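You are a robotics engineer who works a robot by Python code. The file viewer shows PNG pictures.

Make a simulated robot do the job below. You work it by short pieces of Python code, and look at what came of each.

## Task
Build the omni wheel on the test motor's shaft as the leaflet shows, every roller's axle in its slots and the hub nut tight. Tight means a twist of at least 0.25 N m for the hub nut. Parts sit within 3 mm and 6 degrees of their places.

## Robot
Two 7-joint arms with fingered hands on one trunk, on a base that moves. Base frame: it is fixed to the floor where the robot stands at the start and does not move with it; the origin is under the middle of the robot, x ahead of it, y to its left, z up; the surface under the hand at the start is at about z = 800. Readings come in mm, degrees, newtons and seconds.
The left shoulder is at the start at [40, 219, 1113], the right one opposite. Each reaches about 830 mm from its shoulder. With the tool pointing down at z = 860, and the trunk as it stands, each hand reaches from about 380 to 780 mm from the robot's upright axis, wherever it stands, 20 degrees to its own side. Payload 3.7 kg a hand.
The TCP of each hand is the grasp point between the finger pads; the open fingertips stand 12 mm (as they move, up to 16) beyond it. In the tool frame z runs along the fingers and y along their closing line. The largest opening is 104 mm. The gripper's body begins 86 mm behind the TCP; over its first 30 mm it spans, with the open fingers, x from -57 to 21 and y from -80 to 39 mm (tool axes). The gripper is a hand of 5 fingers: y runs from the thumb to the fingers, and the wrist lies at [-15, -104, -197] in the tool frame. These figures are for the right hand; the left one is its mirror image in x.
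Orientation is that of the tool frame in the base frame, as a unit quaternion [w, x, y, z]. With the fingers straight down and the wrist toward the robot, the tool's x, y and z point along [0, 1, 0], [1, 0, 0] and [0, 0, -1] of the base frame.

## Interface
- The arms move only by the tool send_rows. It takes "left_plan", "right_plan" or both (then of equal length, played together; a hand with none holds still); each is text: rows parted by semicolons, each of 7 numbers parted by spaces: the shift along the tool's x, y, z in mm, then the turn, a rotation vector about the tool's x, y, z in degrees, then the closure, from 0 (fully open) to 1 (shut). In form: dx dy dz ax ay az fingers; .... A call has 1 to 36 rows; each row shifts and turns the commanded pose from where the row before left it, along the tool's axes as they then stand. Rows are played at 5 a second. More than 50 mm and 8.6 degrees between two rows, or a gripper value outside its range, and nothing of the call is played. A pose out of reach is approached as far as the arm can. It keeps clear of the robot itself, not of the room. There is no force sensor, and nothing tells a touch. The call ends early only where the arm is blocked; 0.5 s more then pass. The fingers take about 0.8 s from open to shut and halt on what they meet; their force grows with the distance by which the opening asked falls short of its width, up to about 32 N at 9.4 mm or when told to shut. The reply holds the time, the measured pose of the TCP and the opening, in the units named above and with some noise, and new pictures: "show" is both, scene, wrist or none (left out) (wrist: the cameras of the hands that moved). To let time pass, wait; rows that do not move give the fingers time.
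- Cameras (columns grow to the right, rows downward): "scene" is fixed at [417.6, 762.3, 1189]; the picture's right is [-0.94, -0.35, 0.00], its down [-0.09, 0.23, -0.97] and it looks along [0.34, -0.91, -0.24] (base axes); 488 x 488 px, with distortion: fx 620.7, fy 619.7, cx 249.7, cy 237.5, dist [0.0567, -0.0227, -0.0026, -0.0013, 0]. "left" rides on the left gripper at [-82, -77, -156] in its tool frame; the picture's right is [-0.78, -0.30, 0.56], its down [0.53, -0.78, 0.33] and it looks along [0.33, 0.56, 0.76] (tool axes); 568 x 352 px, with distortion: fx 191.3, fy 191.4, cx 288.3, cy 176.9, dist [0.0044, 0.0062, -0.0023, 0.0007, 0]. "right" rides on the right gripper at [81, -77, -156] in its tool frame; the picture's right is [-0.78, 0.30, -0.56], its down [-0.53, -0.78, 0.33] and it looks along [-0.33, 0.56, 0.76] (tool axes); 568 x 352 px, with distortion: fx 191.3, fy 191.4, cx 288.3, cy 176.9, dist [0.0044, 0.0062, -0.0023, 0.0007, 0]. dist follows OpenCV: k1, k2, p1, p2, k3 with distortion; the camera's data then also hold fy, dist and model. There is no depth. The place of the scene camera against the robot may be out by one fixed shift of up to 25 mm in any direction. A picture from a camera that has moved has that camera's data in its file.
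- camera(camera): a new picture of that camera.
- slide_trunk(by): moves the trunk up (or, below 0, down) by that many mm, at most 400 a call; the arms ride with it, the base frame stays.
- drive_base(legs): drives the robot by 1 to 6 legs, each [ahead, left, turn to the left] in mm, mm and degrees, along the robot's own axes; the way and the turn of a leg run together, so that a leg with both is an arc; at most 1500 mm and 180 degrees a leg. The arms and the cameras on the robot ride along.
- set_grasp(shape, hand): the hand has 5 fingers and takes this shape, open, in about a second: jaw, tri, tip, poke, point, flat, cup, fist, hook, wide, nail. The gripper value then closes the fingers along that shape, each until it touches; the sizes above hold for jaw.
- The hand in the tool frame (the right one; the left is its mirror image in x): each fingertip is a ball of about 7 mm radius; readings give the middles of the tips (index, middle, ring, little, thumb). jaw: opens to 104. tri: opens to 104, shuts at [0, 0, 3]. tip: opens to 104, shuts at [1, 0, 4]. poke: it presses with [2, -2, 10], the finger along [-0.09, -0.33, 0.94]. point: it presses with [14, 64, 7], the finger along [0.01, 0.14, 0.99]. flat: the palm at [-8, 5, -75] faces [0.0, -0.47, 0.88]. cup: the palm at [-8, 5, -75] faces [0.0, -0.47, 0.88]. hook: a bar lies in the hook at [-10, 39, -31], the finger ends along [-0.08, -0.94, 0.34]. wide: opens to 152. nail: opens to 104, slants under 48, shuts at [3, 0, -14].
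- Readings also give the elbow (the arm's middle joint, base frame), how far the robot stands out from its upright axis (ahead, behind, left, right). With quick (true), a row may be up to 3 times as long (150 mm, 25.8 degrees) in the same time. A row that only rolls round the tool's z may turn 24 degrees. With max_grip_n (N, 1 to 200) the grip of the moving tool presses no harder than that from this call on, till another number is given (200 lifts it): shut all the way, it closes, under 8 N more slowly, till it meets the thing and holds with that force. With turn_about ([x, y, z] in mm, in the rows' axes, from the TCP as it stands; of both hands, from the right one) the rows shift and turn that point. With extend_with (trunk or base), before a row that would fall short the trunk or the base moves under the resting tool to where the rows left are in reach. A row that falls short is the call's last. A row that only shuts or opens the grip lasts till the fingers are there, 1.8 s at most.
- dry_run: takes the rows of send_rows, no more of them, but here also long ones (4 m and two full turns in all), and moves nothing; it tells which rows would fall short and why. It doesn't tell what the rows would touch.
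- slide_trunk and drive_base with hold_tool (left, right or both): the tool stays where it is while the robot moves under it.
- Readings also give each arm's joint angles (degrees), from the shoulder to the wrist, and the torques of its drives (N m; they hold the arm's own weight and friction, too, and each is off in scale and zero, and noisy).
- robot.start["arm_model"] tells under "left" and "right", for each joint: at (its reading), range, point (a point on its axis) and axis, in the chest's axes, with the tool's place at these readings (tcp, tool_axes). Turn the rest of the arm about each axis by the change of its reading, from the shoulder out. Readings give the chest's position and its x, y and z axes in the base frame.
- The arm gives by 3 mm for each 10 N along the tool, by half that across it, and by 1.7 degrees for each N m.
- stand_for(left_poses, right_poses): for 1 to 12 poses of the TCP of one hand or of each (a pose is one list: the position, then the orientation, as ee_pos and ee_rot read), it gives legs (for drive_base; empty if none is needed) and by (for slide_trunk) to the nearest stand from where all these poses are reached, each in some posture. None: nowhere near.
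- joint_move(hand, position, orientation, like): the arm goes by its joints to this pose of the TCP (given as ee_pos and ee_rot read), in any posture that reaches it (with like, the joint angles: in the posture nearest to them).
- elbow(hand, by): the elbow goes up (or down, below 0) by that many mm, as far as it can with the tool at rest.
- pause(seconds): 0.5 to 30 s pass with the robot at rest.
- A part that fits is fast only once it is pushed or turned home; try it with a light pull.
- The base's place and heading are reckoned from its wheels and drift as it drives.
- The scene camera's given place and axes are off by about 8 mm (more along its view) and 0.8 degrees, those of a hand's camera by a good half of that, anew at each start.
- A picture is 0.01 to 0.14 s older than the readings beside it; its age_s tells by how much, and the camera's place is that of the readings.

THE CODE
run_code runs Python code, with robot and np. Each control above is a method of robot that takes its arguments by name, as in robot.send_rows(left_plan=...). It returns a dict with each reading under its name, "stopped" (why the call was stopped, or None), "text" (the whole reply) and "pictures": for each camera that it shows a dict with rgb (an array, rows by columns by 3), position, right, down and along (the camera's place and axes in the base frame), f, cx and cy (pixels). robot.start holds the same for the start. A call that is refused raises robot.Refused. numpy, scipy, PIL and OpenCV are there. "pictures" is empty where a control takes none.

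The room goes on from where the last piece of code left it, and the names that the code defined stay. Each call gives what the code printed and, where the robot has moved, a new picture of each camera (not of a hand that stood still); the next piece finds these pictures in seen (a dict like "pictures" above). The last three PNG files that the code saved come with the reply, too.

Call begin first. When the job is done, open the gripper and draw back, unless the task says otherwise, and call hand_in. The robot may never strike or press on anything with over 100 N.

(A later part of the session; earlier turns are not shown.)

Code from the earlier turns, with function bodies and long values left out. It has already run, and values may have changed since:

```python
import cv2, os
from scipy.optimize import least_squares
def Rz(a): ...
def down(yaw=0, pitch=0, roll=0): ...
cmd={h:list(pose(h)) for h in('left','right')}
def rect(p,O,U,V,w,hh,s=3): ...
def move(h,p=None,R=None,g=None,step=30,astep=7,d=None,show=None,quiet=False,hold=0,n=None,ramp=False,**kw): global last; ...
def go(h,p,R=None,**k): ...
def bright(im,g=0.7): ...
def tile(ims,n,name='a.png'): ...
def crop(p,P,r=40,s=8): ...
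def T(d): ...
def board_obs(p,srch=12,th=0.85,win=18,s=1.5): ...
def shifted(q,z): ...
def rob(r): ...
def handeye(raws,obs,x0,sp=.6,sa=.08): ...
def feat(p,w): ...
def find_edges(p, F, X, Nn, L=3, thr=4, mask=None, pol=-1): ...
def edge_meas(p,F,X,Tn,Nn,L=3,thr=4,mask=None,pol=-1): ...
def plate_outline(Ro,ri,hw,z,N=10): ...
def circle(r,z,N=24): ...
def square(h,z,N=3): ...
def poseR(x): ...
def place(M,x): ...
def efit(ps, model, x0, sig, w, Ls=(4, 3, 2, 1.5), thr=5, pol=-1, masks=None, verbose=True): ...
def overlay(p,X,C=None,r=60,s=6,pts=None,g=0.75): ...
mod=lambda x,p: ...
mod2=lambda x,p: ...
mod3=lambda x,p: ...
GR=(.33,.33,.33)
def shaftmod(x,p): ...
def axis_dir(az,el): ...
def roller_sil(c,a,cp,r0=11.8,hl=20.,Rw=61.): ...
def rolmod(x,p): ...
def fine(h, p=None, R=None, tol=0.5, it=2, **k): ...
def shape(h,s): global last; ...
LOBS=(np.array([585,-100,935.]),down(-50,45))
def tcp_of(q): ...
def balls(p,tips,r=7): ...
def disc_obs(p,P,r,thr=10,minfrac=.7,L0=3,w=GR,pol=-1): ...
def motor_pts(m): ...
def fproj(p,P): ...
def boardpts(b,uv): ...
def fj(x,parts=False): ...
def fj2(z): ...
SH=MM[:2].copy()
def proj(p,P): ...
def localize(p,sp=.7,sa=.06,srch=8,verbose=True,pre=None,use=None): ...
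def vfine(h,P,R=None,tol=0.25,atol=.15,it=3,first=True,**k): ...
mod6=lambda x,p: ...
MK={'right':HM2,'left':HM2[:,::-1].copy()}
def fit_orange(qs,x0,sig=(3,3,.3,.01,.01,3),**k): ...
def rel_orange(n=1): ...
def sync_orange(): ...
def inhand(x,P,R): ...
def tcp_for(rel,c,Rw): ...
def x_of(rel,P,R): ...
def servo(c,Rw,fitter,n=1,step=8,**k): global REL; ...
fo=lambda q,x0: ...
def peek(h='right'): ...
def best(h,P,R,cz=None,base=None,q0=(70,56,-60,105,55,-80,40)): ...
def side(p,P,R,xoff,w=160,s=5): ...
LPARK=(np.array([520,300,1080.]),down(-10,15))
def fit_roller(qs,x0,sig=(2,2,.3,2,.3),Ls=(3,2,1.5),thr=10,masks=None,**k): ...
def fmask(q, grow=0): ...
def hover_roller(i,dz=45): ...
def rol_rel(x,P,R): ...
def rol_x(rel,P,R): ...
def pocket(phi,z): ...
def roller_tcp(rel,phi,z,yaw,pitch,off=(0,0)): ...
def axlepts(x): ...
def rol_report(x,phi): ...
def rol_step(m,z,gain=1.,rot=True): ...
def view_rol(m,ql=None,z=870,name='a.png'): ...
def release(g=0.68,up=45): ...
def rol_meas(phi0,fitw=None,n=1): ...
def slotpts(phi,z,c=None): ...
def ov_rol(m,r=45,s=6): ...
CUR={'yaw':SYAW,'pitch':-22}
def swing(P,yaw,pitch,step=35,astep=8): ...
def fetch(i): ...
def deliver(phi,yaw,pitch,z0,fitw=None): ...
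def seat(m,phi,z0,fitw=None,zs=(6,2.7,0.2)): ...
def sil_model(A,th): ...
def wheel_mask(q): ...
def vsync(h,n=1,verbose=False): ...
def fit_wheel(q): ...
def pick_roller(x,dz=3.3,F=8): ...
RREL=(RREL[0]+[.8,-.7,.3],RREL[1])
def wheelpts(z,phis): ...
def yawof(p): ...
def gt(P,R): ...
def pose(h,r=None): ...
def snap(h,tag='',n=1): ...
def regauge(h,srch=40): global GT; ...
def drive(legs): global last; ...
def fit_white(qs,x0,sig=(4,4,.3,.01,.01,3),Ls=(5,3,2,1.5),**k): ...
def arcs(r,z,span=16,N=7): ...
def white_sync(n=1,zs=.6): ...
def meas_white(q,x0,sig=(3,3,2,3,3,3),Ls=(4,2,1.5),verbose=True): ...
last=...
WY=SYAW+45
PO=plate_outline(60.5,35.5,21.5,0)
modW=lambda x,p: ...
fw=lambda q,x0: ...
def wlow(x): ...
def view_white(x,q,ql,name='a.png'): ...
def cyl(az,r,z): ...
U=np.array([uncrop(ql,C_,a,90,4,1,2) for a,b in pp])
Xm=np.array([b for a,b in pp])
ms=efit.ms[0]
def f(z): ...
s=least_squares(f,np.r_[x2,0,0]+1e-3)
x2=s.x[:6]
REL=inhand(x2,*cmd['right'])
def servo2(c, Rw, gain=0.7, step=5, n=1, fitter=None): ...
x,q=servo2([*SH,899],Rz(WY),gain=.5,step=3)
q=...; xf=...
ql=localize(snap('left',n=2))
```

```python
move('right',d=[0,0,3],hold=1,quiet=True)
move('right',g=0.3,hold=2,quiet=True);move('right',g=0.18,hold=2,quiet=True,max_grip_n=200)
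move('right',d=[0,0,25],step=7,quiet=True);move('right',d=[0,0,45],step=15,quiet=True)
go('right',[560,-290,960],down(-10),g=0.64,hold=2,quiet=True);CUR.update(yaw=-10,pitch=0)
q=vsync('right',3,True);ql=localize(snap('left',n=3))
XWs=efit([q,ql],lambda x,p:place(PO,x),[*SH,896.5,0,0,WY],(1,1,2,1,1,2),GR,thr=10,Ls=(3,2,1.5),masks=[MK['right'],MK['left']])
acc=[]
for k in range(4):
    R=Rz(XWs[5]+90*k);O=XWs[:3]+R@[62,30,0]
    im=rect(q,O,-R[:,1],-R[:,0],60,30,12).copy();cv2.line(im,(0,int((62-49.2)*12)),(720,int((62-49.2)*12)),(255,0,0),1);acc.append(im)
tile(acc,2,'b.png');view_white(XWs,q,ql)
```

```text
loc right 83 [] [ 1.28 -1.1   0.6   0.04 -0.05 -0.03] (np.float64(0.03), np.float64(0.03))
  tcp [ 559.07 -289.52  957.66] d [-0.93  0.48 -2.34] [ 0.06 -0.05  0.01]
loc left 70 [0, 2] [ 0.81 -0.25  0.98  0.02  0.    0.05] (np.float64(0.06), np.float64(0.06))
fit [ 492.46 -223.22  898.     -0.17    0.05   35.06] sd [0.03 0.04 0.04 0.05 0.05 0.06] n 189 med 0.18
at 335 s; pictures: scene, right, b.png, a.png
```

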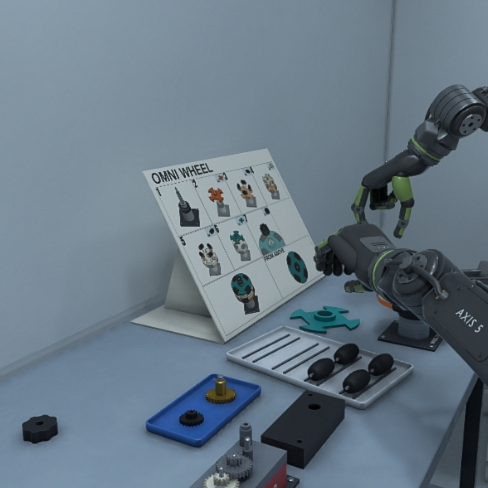

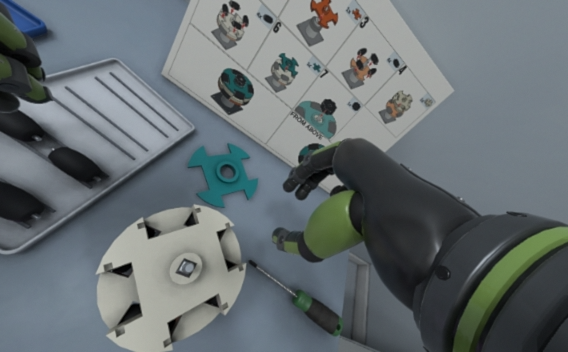

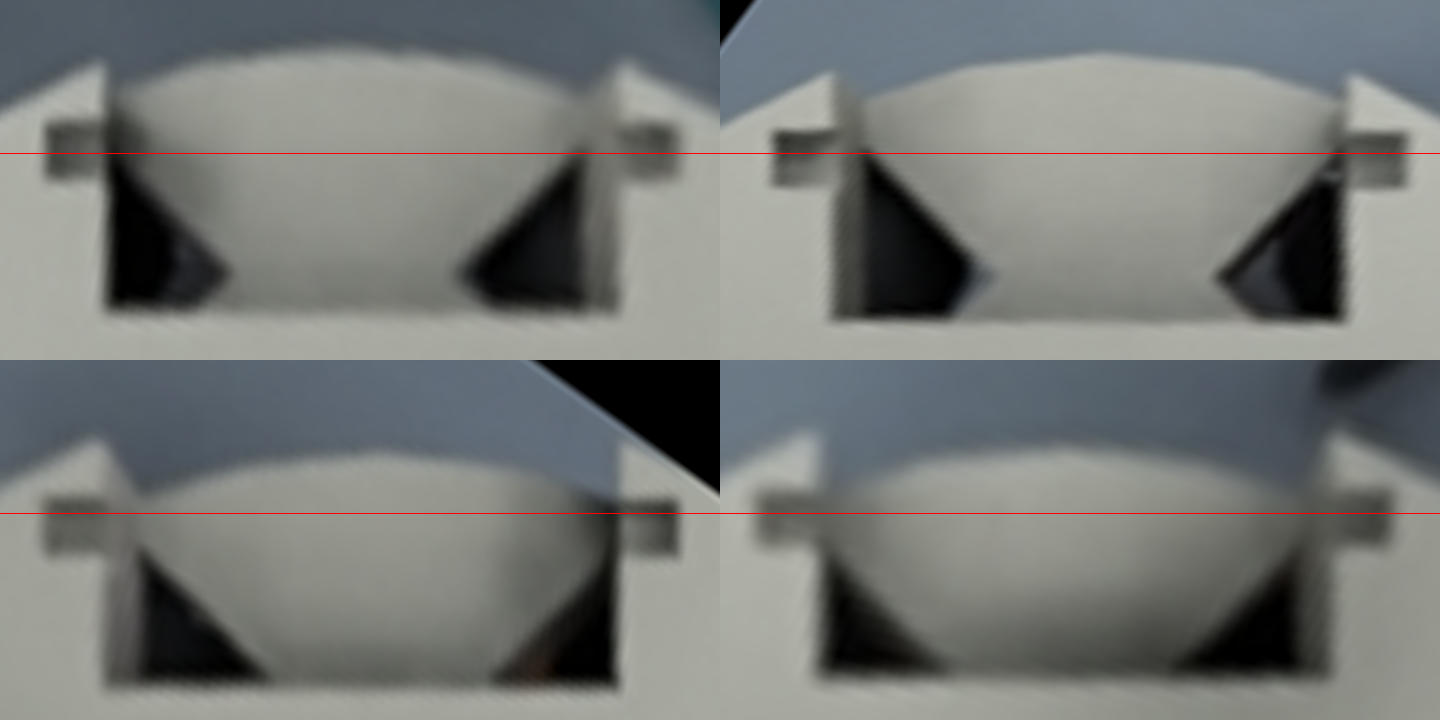

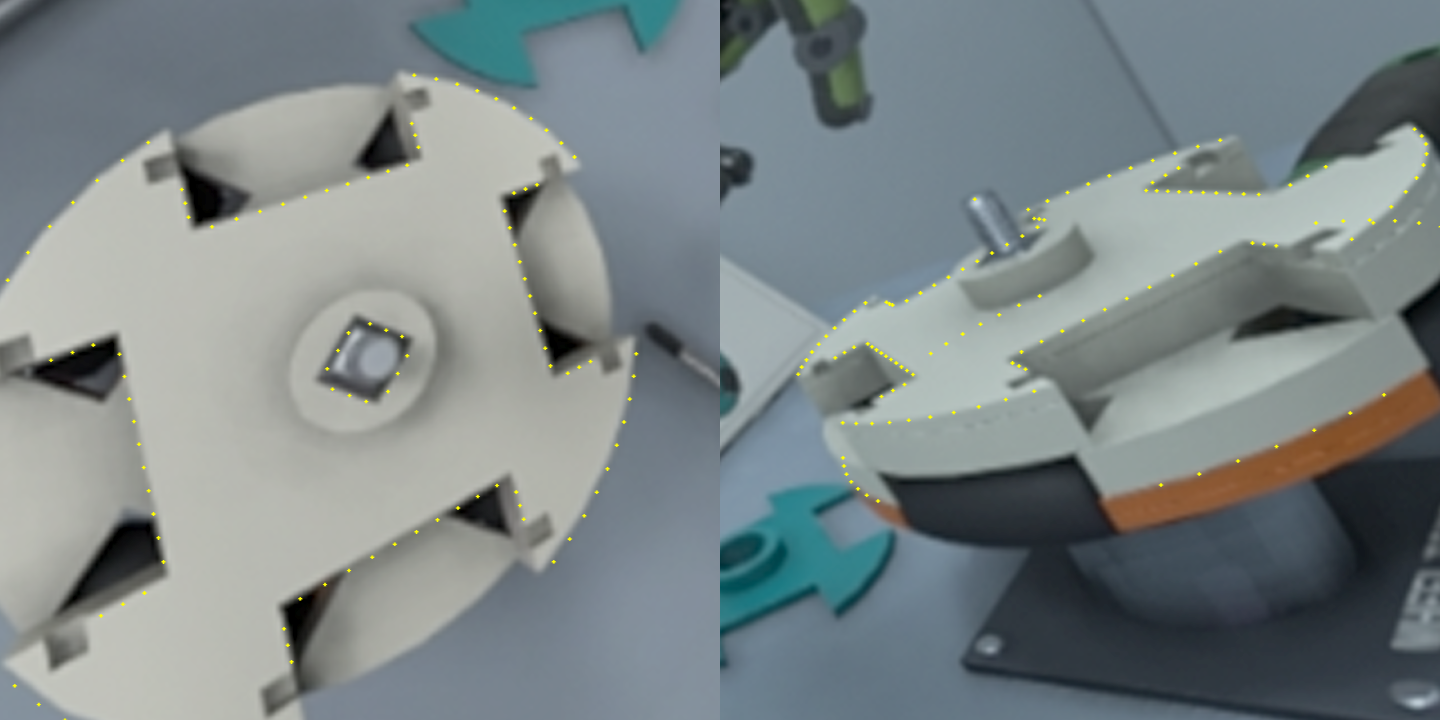

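```python
go('left',[560,40,1030],down(-35,30),quiet=True);go('left',*LPARK,quiet=True)
WZ=897.5;RS=49.1;PLACED=[];HOLD=True
def fit_wheel(q):
    x=efit([q],lambda x,p:(lambda X,T_,N_:(X+N_*x[6],T_,N_))(*place(PO,x)),[*SH,WZ,0,0,WY,0],(1.5,1.5,.15,.05,.05,.7,.3),GR,masks=[wheel_mask(q)],Ls=(3,2,1.5),thr=10,verbose=False)[:6]
    x[5]-=45;return x
def deliver(phi,yaw,pitch,z0,fitw=None):
    Pt,Rt=roller_tcp(RREL,phi,980,yaw,pitch);swing(Pt,yaw,pitch)
    Pt,Rt=roller_tcp(RREL,phi,z0+45,yaw,pitch);go('right',Pt,Rt,step=15,hold=2,quiet=True);vsync('right')
    Pt,Rt=roller_tcp(RREL,phi,z0+24,yaw,pitch);go('right',Pt,Rt,step=10,hold=2)
    m=rol_meas(phi,fitw);rol_step(m,z0+14,.7);m=rol_meas(phi,fitw)
    for k in range(2):
        if np.abs(m['d'][:2]).max()<1: break
        rol_step(m,z0+13-k,.7);m=rol_meas(phi,fitw)
    return m
RREL,im=fetch(5)
phi=WY;m=deliver(phi,phi,-22,WZ)
tile([im,ov_rol(m),overlay(m['q'],place(PO,m['xw']+[0,0,0,0,0,45])[0],r=90,s=3,g=1)],3)
```

```text
loc right 93 [1] [ 0.26 -0.67 -0.52  0.08 -0.03 -0.09] (np.float64(0.04), np.float64(0.12))
  tcp [576.99 -85.36 863.09] d [ 1.9  -1.44  1.51] [-0.22  0.12  0.18]
fit [575.34 -84.05 816.69  69.4    0.03] sd [0.13 0.17 0.29 0.51 0.3 ] n 21 med 0.06
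at [ 0.58 -0.11  0.01]
fit [575.84 -84.13 846.94  71.79  -0.07] sd [0.19 0.23 0.39 0.84 0.94] n 11 med 0.04
rel0 (array([-0.11, -0.59,  3.31]), array([1.  , 0.01, 0.  ])) rel (array([-0.14,  1.31,  3.25]), array([ 1.  , -0.04,  0.  ])) w 24.4 [[9.7, 19.0, 3.9], [-7.9, 20.1, 2.5], [-0.3, -16.5, 3.0]]
right pos [ 532.57 -194.01  925.2 ] err [-0.65  0.73  0.2 ] [-0.06 -0.08 -0.01] w 23.9 q [97.3, 38.8, -95.1, 82.4, 92.4, -75.3, 10.1] t 357.1  
  rad 0.43 tan -0.26 z 921.74 yaw 0.3 el -0.0 | wheel [ -0.37  -0.15 897.48  -0.17] n 71 42| w 23.9 tq [17.53, 6.51]
  rad -0.14 tan -0.08 z 910.76 yaw 0.3 el -0.1 | wheel [ -0.3    0.42 897.39  -0.27] n 71 41| w 22.8 tq [17.28, 6.37]
at 358 s; pictures: scene, right, left, a.png
```

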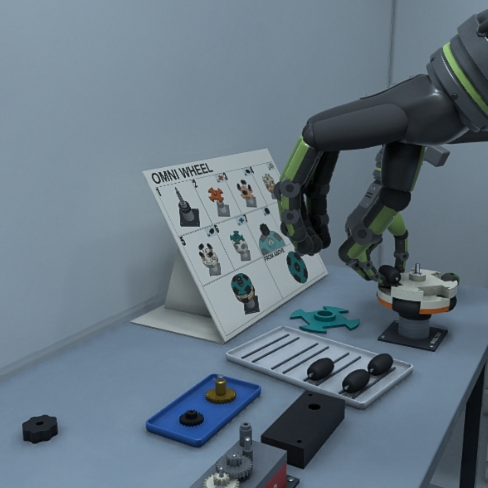

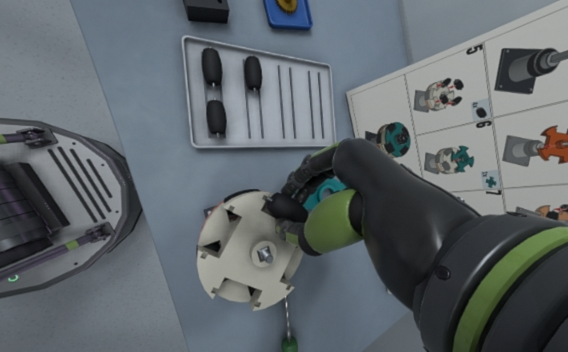

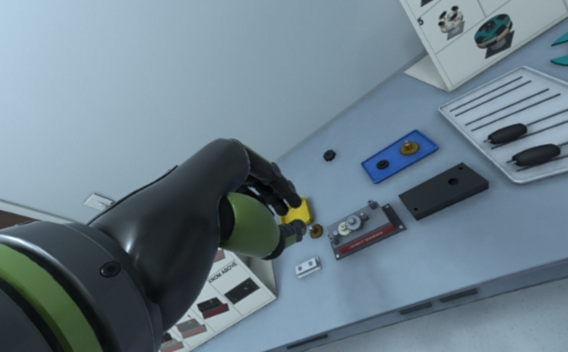

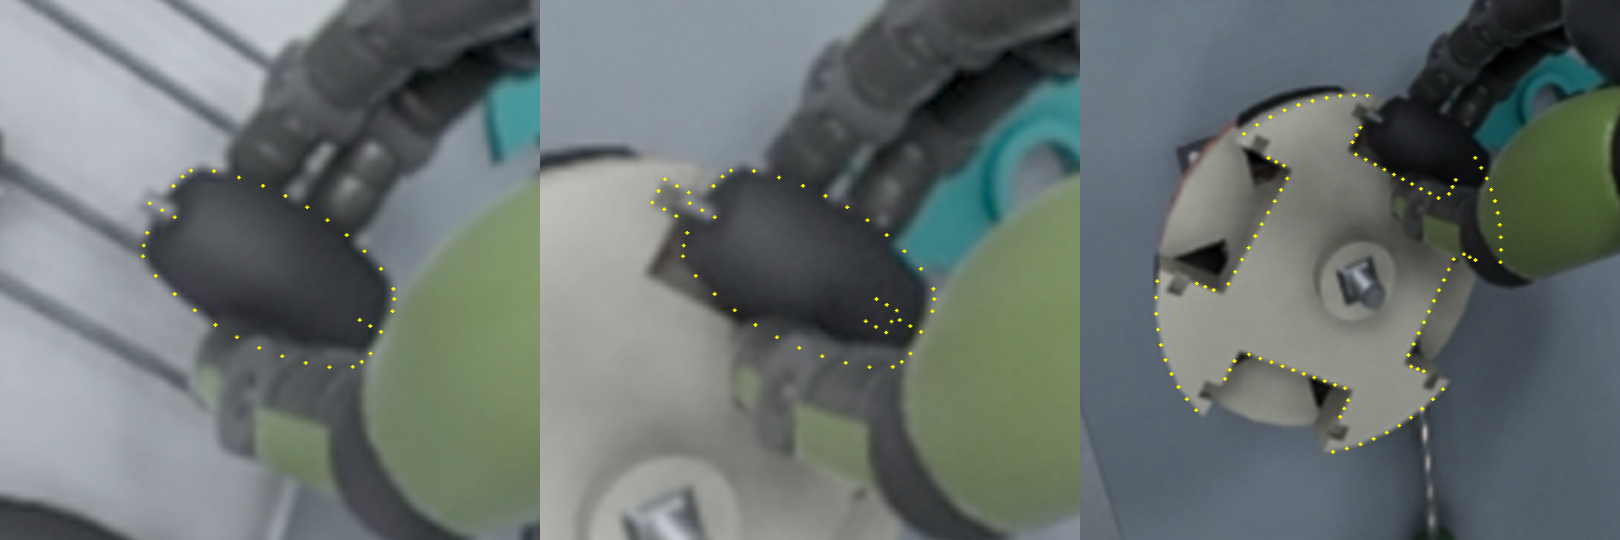

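```python
def seat(m,phi,z0,fitw=None,zs=(6,2.7,0.2)):
    for z in zs:
        rol_step(m,z0+z,.6,rot=False);m=rol_meas(phi,fitw)
        if z<3 and z>1 and np.abs(m['d'][:2]).max()>.9:
            rol_step(m,z0+z,.7,rot=False);m=rol_meas(phi,fitw)
    if m['d'][2]>z0+1.1:
        rol_step(m,z0+.2,.6,rot=False);m=rol_meas(phi,fitw)
    im=ov_rol(m)
    if not(m['d'][2]<z0+1.5 and abs(m['d'][0])<1.2):
        tile([im],1);raise RuntimeError('not seated')
    release(up=35)
    q=vsync('right',2);xw=(fitw or fit_wheel)(q)
    c=xw[:3]+Rz(m['phi'])@[RS,0,-2.5];x=np.r_[c,m['phi']+90,0]
    PLACED.append(np.r_[pocket(phi,z0-2.3),phi+90])
    return [im,ov_rol(dict(q=q,x=x,xw=xw,phi=m['phi'])),bright(crop(q,c,30,9))]
ims=seat(m,phi,WZ-.2);tile(ims,3)
```

```text
rad 0.22 tan 0.19 z 903.80 yaw 0.3 el -0.1 | wheel [ -0.2   -0.47 897.37  -0.1 ] n 70 44| w 22.8 tq [17.14, 6.52]
  rad 0.20 tan -0.53 z 899.61 yaw 0.3 el -0.1 | wheel [ -0.34   0.58 897.38  -0.27] n 69 42| w 22.8 tq [17.46, 6.37]
  rad -0.33 tan -0.07 z 898.18 yaw 0.3 el -0.1 | wheel [ -0.35  -0.12 897.43  -0.17] n 64 42| w 22.4 tq [16.63, 6.1]
at 365 s; pictures: scene, right, a.png
```

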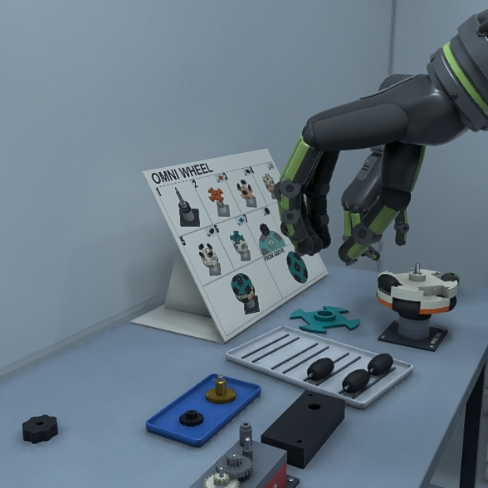

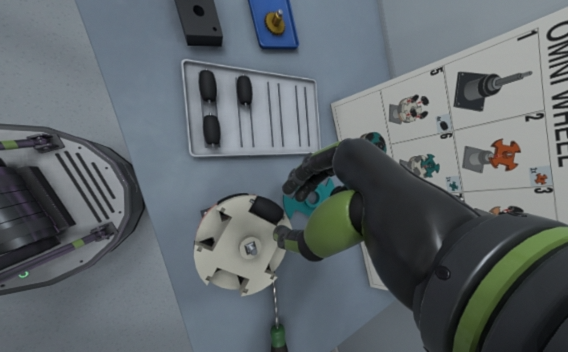

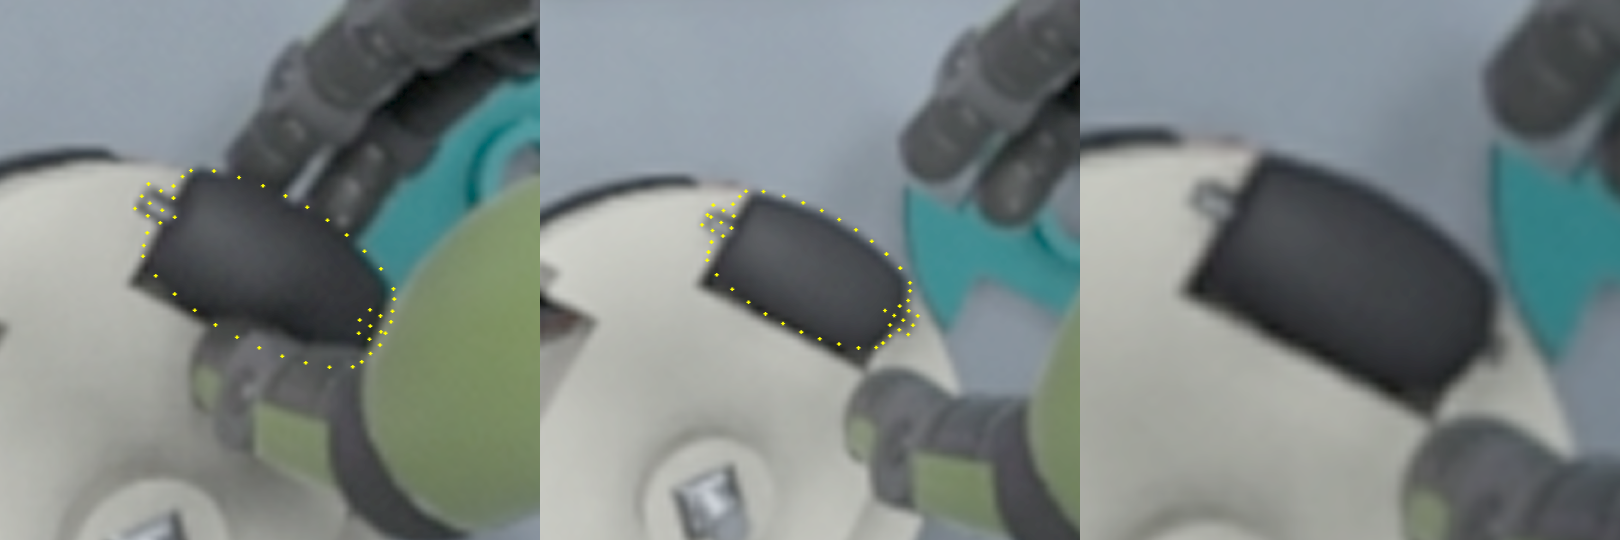

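```python
RREL,im=fetch(4)
phi=WY-90;m=deliver(phi,phi,-22,WZ)
tile([im,ov_rol(m),overlay(m['q'],place(PO,m['xw']+[0,0,0,0,0,45])[0],r=90,s=3,g=1)],3)
```

```text
loc right 96 [0, 1, 2] [ 1.65 -1.09 -0.32  0.06 -0.08 -0.06] (np.float64(0.03), np.float64(0.36))
  tcp [599.13 -23.28 861.33] d [ 1.1  -1.17 -0.59] [ 0.07 -0.1  -0.17]
fit [599.14 -22.01 816.72  69.72   0.02] sd [0.13 0.17 0.29 0.52 0.3 ] n 20 med 0.07
at [ 0.57  0.04 -0.23]
fit [599.85 -22.47 845.81  71.69   0.13] sd [0.19 0.24 0.39 0.85 0.96] n 11 med 0.07
rel0 (array([-0.23, -0.52,  3.07]), array([ 1.,  0., -0.])) rel (array([ 0.06, -0.36,  3.06]), array([ 1.  , -0.03, -0.  ])) w 17.0 [[8.4, 16.2, 4.7], [-8.0, 17.3, 4.2], [-0.1, -18.6, 3.1]]
right pos [ 522.38 -262.6   924.3 ] err [0.17 1.95 0.1 ] [-0.12  0.26 -0.08] w 17.1 q [99.0, 45.1, -96.8, 87.8, 81.7, -93.1, 98.0] t 385.9  
  rad -0.44 tan 1.83 z 921.93 yaw 0.3 el -0.2 | wheel [ -0.84  -0.42 897.6   -0.2 ] n 64 12| w 17.1 tq [16.05, 6.17]
  rad -0.19 tan -0.80 z 911.96 yaw 0.3 el -0.4 | wheel [ -0.27  -0.29 897.63  -0.27] n 64 8| w 17.1 tq [16.14, 6.01]
at 387 s; pictures: scene, right, a.png
```

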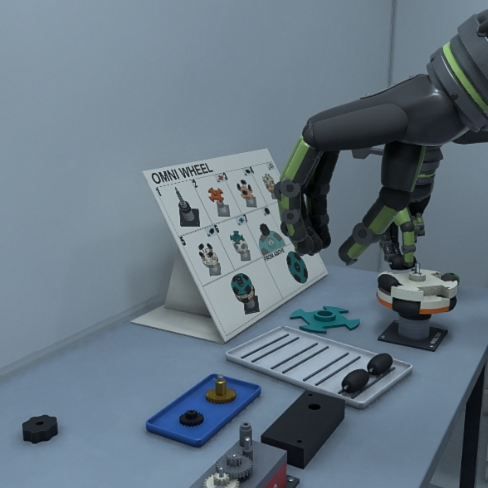

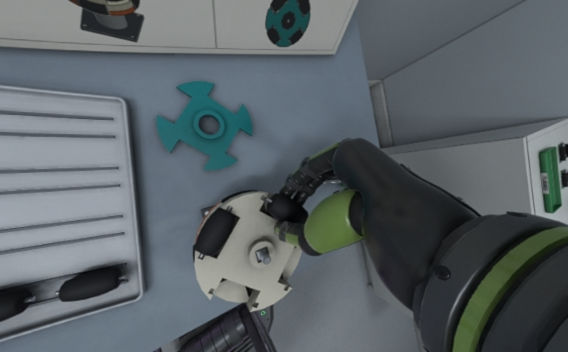

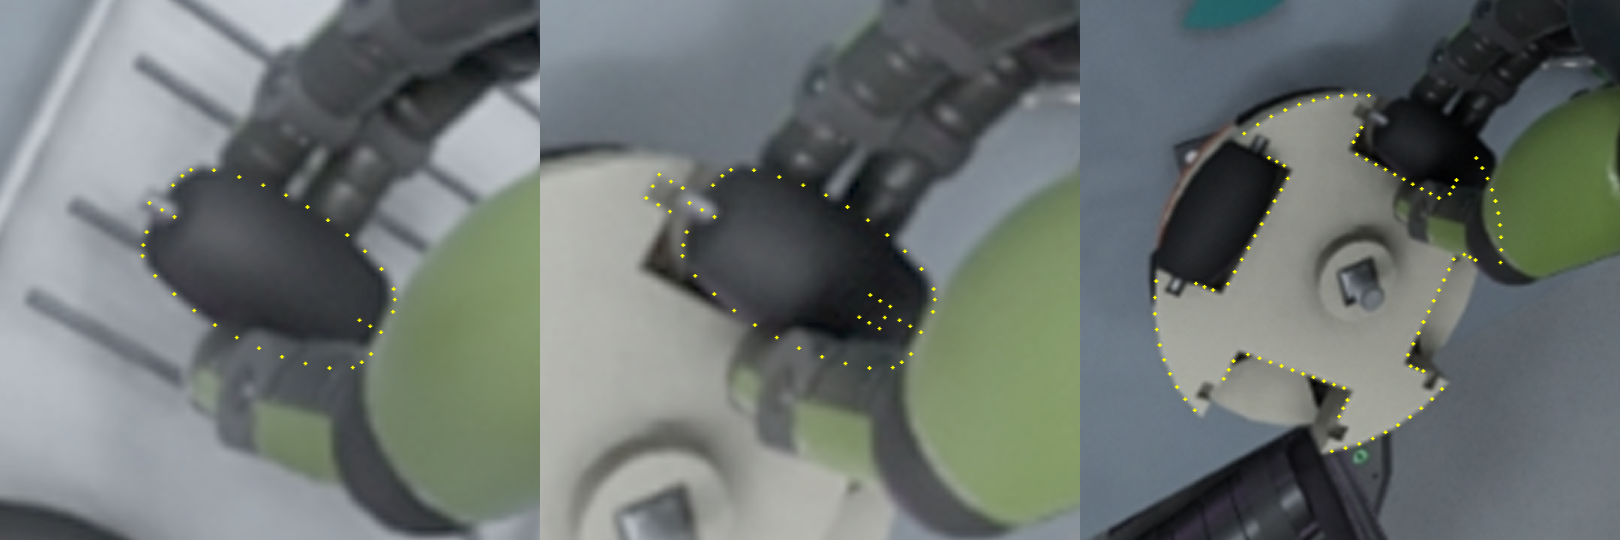

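```python
ims=seat(m,phi,WZ-.2);tile(ims,3,'b.png')
RREL,im=fetch(7)
phi=WY+90;m=deliver(phi,phi,-22,WZ)
tile([im,ov_rol(m),overlay(m['q'],place(PO,m['xw']+[0,0,0,0,0,45])[0],r=90,s=3,g=1)],3)
```

```text
rad -0.22 tan -0.35 z 902.84 yaw 0.3 el -0.3 | wheel [ -0.41   0.26 897.55  -0.38] n 59 6| w 17.1 tq [15.68, 5.95]
  rad -0.97 tan -0.60 z 899.88 yaw 0.7 el -0.2 | wheel [ -0.44  -0.64 897.43  -0.61] n 61 7| w 16.9 tq [15.34, 5.58]
  rad -0.03 tan -0.46 z 899.86 yaw 0.7 el -0.2 | wheel [ -0.42  -0.9  897.45  -0.58] n 61 7| w 16.9 tq [15.87, 5.94]
  rad 0.28 tan 0.53 z 898.15 yaw 0.7 el -0.1 | wheel [ -0.48  -0.84 897.44  -0.65] n 60 7| w 16.5 tq [14.49, 5.48]
loc right 93 [1] [ 0.85 -1.39 -0.76 -0.05 -0.11 -0.15] (np.float64(0.03), np.float64(0.09))
  tcp [522.15 -65.73 863.1 ] d [-0.37 -1.36  1.32] [ 0.08  0.12 -0.02]
fit [524.59 -64.86 816.67  69.53   0.02] sd [0.14 0.18 0.29 0.56 0.3 ] n 20 med 0.08
at [-0.36  0.62  1.  ]
at [0.47 0.03 0.09]
fit [525.41 -66.26 846.84  71.48   0.13] sd [0.19 0.24 0.39 0.84 0.95] n 11 med 0.07
rel0 (array([-0.2 , -0.44,  3.39]), array([1., 0., 0.])) rel (array([-1.12,  0.35,  3.34]), array([ 1.  , -0.03,  0.  ])) w 21.4 [[9.1, 17.2, 4.1], [-8.8, 17.1, 3.6], [-1.7, -18.1, 2.8]]
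right pos [ 461.98 -183.01  925.8 ] err [-1.44 -0.16  1.09] [-0.    0.02 -0.09] w 21.4 q [91.7, 40.6, -85.6, 92.4, 105.4, -90.0, -71.5] t 419.5  
  rad -0.66 tan 1.61 z 922.04 yaw 0.5 el -0.0 | wheel [ -1.56   0.16 897.55  -0.54] n 43 0| w 21.4 tq [15.22, 6.44]
  rad -0.49 tan 0.13 z 910.86 yaw 0.4 el -0.0 | wheel [  0.89   0.89 897.55  -0.33] n 42 0| w 21.4 tq [16.03, 6.39]
at 421 s; pictures: scene, right, b.png, a.png
```

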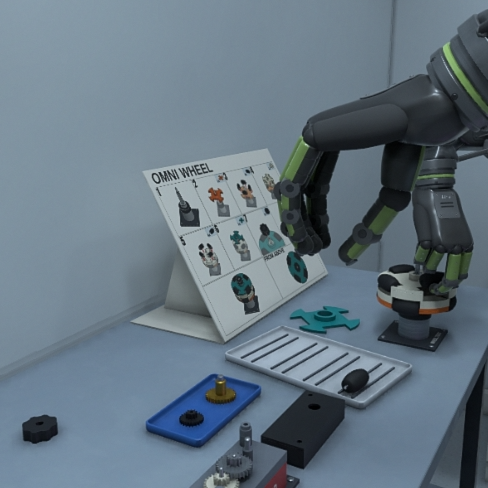

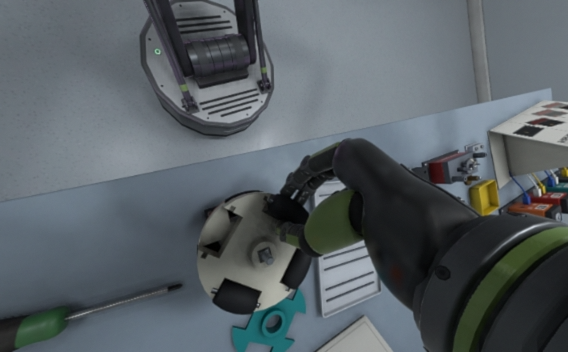

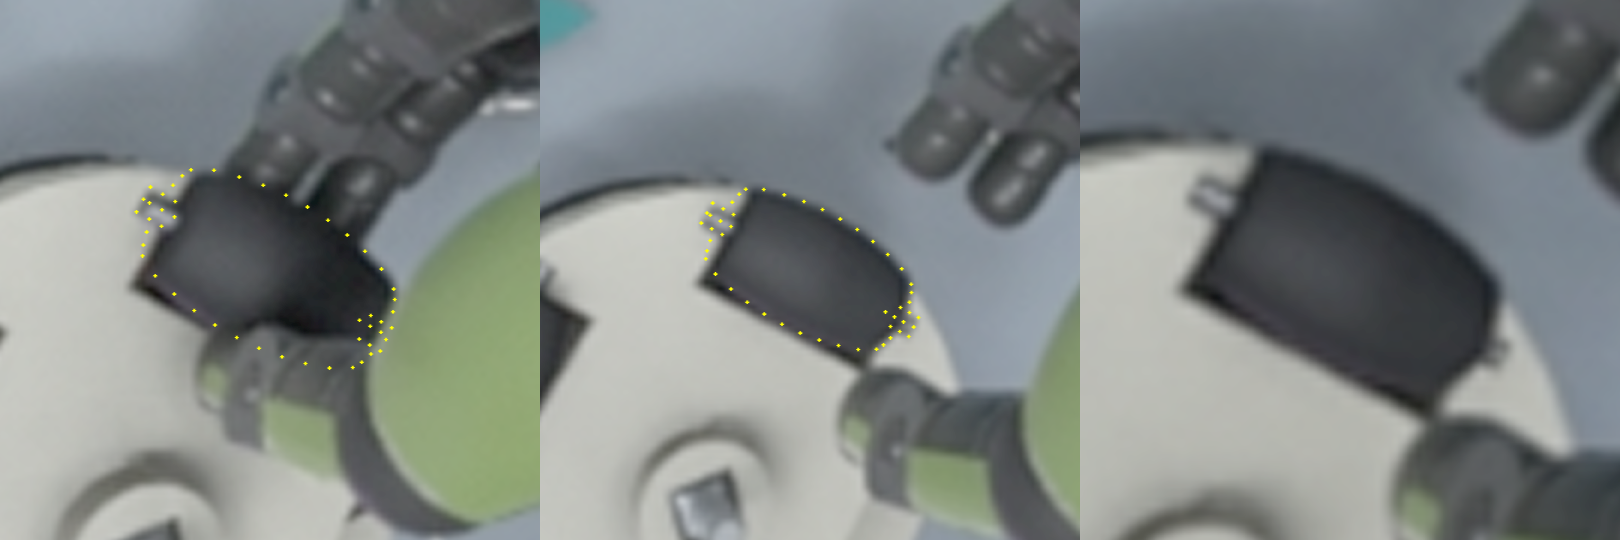

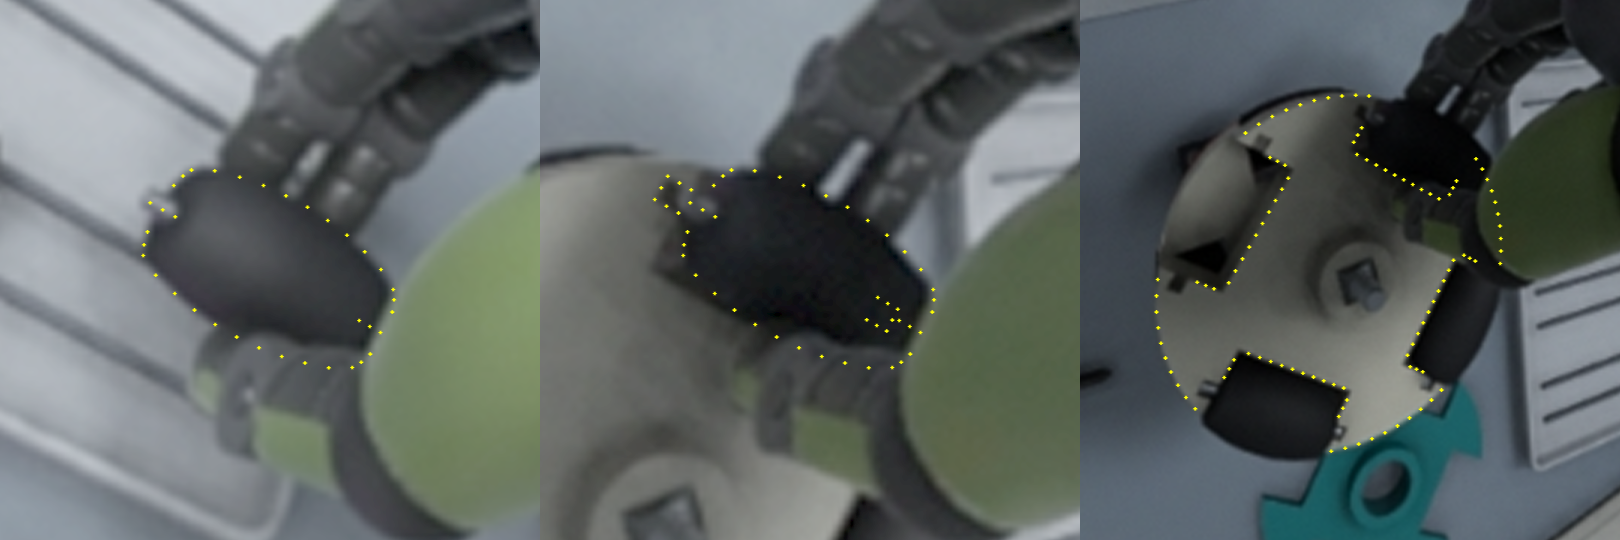

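```python
ims=seat(m,phi,WZ-.2);tile(ims,3,'b.png')
RREL,im=fetch(6)
phi=WY+180;m=deliver(phi,phi,-22,WZ)
tile([im,ov_rol(m),overlay(m['q'],place(PO,m['xw']+[0,0,0,0,0,45])[0],r=90,s=3,g=1)],3)
```

```text
rad -0.58 tan 0.06 z 903.53 yaw 0.4 el 0.0 | wheel [ -0.51   1.   897.45  -0.3 ] n 40 0| w 21.5 tq [15.21, 6.06]
  rad 0.01 tan 0.02 z 899.86 yaw 0.5 el -0.0 | wheel [ -0.29   0.7  897.54  -0.47] n 38 0| w 21.5 tq [15.54, 6.26]
  rad 0.46 tan 0.13 z 898.53 yaw 0.4 el 0.1 | wheel [ -0.03   0.54 897.39  -0.36] n 41 0| w 21.5 tq [15.68, 5.95]
  rad 0.67 tan 0.58 z 897.45 yaw 0.5 el -0.1 | wheel [ -0.68   0.63 897.52  -0.48] n 40 0| w 18.9 tq [14.04, 5.38]
loc right 100 [1] [-0.04 -0.96 -0.82  0.01 -0.07 -0.05] (np.float64(0.04), np.float64(0.01))
  tcp [547.57  -1.5  863.46] d [2.01 1.13 1.46] [ 0.02 -0.29  0.49]
fit [547.7   -3.17 816.76  69.57   0.01] sd [0.14 0.18 0.29 0.58 0.3 ] n 21 med 0.1
at [1.03 0.58 0.3 ]
at [-0.29  0.26  0.32]
fit [547.4   -3.72 847.22  71.81  -0.04] sd [0.19 0.24 0.39 0.88 0.96] n 11 med 0.06
rel0 (array([-0.13,  0.36,  3.63]), array([ 1.  ,  0.01, -0.  ])) rel (array([0.01, 0.45, 3.61]), array([ 1.  , -0.03, -0.  ])) w 19.6 [[8.5, 15.9, 3.5], [-8.5, 18.0, 4.9], [0.4, -18.2, 3.5]]
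right pos [ 451.49 -250.6   924.8 ] err [-0.75  1.35 -0.22] [0.43 0.22 0.32] w 19.4 q [99.5, 47.6, -96.7, 98.1, 101.7, -103.3, -163.6] t 461.6  
  rad -0.88 tan -0.11 z 921.50 yaw 0.3 el -0.4 | wheel [ -1.65  -0.16 897.49  -0.06] n 34 0| w 19.4 tq [14.39, 5.57]
  rad 0.32 tan 0.15 z 911.91 yaw 0.6 el -0.4 | wheel [ -1.11   0.51 897.51  -0.24] n 34 0| w 19.4 tq [14.86, 5.9]
at 463 s; pictures: scene, right, b.png, a.png
```

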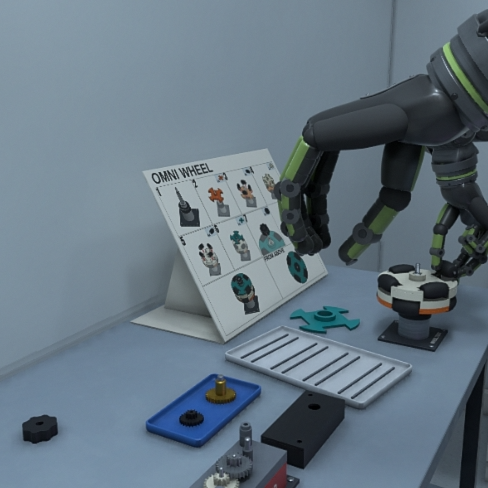

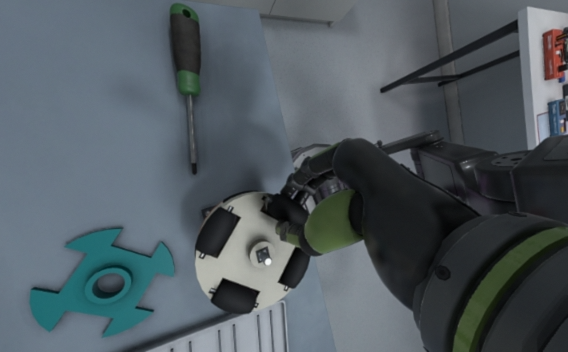

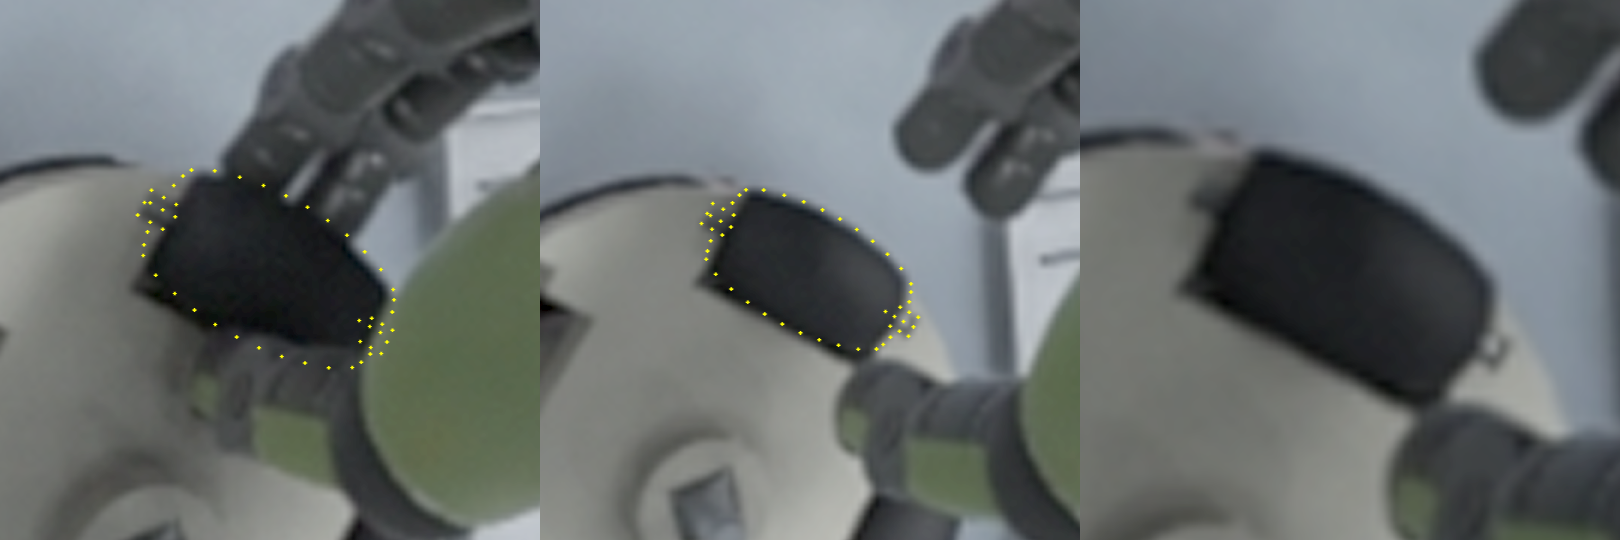

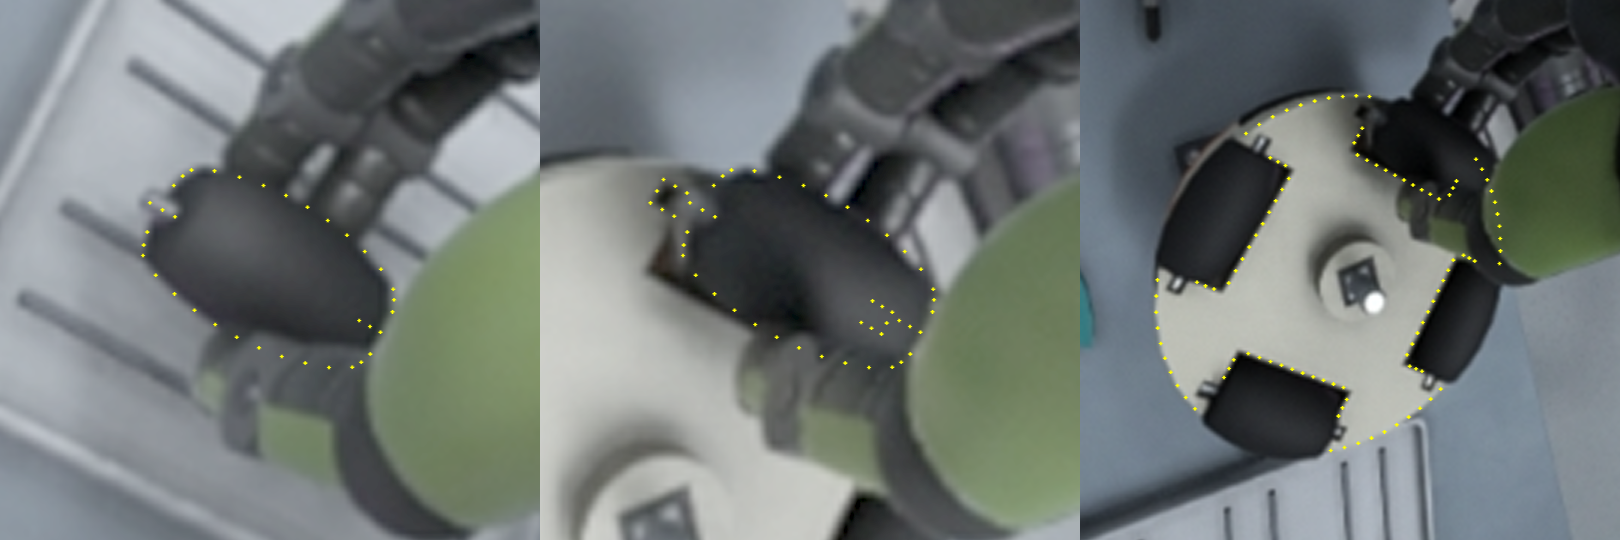

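```python
ims=seat(m,phi,WZ-.2);tile(ims,3,'b.png');HOLD=False
move('right',[*cmd['right'][0][:2],980],quiet=True)
swing([555,-295,980],-10,0)
go('right',[555,-295,950],down(-10,0),hold=2,quiet=True);q2=vsync('right',3,True)
go('left',[560,40,1030],down(-35,30),quiet=True);go('left',LOBS[0]+[-10,15,25],down(-55,45),hold=3,quiet=True);ql=localize(snap('left',n=3))
for k in range(4):
    ph=WY+90*k;x=fit_roller([q2,ql],[*pocket(ph,WZ-2.3),ph+90,0],(1,1,1.5,2,2),Ls=(2,1.5),verbose=False,masks=[MK['right'],MK['left']]);rol_report(x,ph)
tile([bright(crop(p,[*SH,897],r_,390/r_),.85)[:770,:770] for p,r_ in((q2,105),(ql,110))],2)
```

```text
rad -0.67 tan -0.21 z 903.44 yaw 0.2 el -0.4 | wheel [ -0.41  -0.28 897.56   0.05] n 23 0| w 19.4 tq [14.15, 5.8]
  rad 0.06 tan 0.05 z 900.32 yaw 0.6 el -0.4 | wheel [ -0.74   1.38 897.53  -0.22] n 29 0| w 19.4 tq [14.93, 5.9]
  rad -1.02 tan -0.67 z 897.46 yaw 0.1 el -0.4 | wheel [ -1.34   0.02 897.53   0.17] n 26 0| w 19.4 tq [13.9, 5.69]
loc right 79 [] [ 1.54 -0.67 -0.79  0.01 -0.01 -0.03] (np.float64(0.03), np.float64(0.21))
  tcp [ 554.64 -293.03  949.34] d [-0.36  1.97 -0.66] [ 0.08 -0.34  0.28]
loc left 60 [0, 1, 2] [ 0.7  -0.8  -0.72 -0.01 -0.18 -0.04] (np.float64(0.06), np.float64(0.9))
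   radial -0.68 tang -0.39 z 896.09 yaw -0.64 el 3.00
   radial 0.43 tang 0.69 z 895.26 yaw 0.01 el 0.25
   radial 0.06 tang -0.89 z 895.96 yaw -1.56 el -3.38
   radial 0.13 tang -1.12 z 895.31 yaw -0.47 el -0.56
at 484 s; pictures: scene, right, left, b.png, a.png
```

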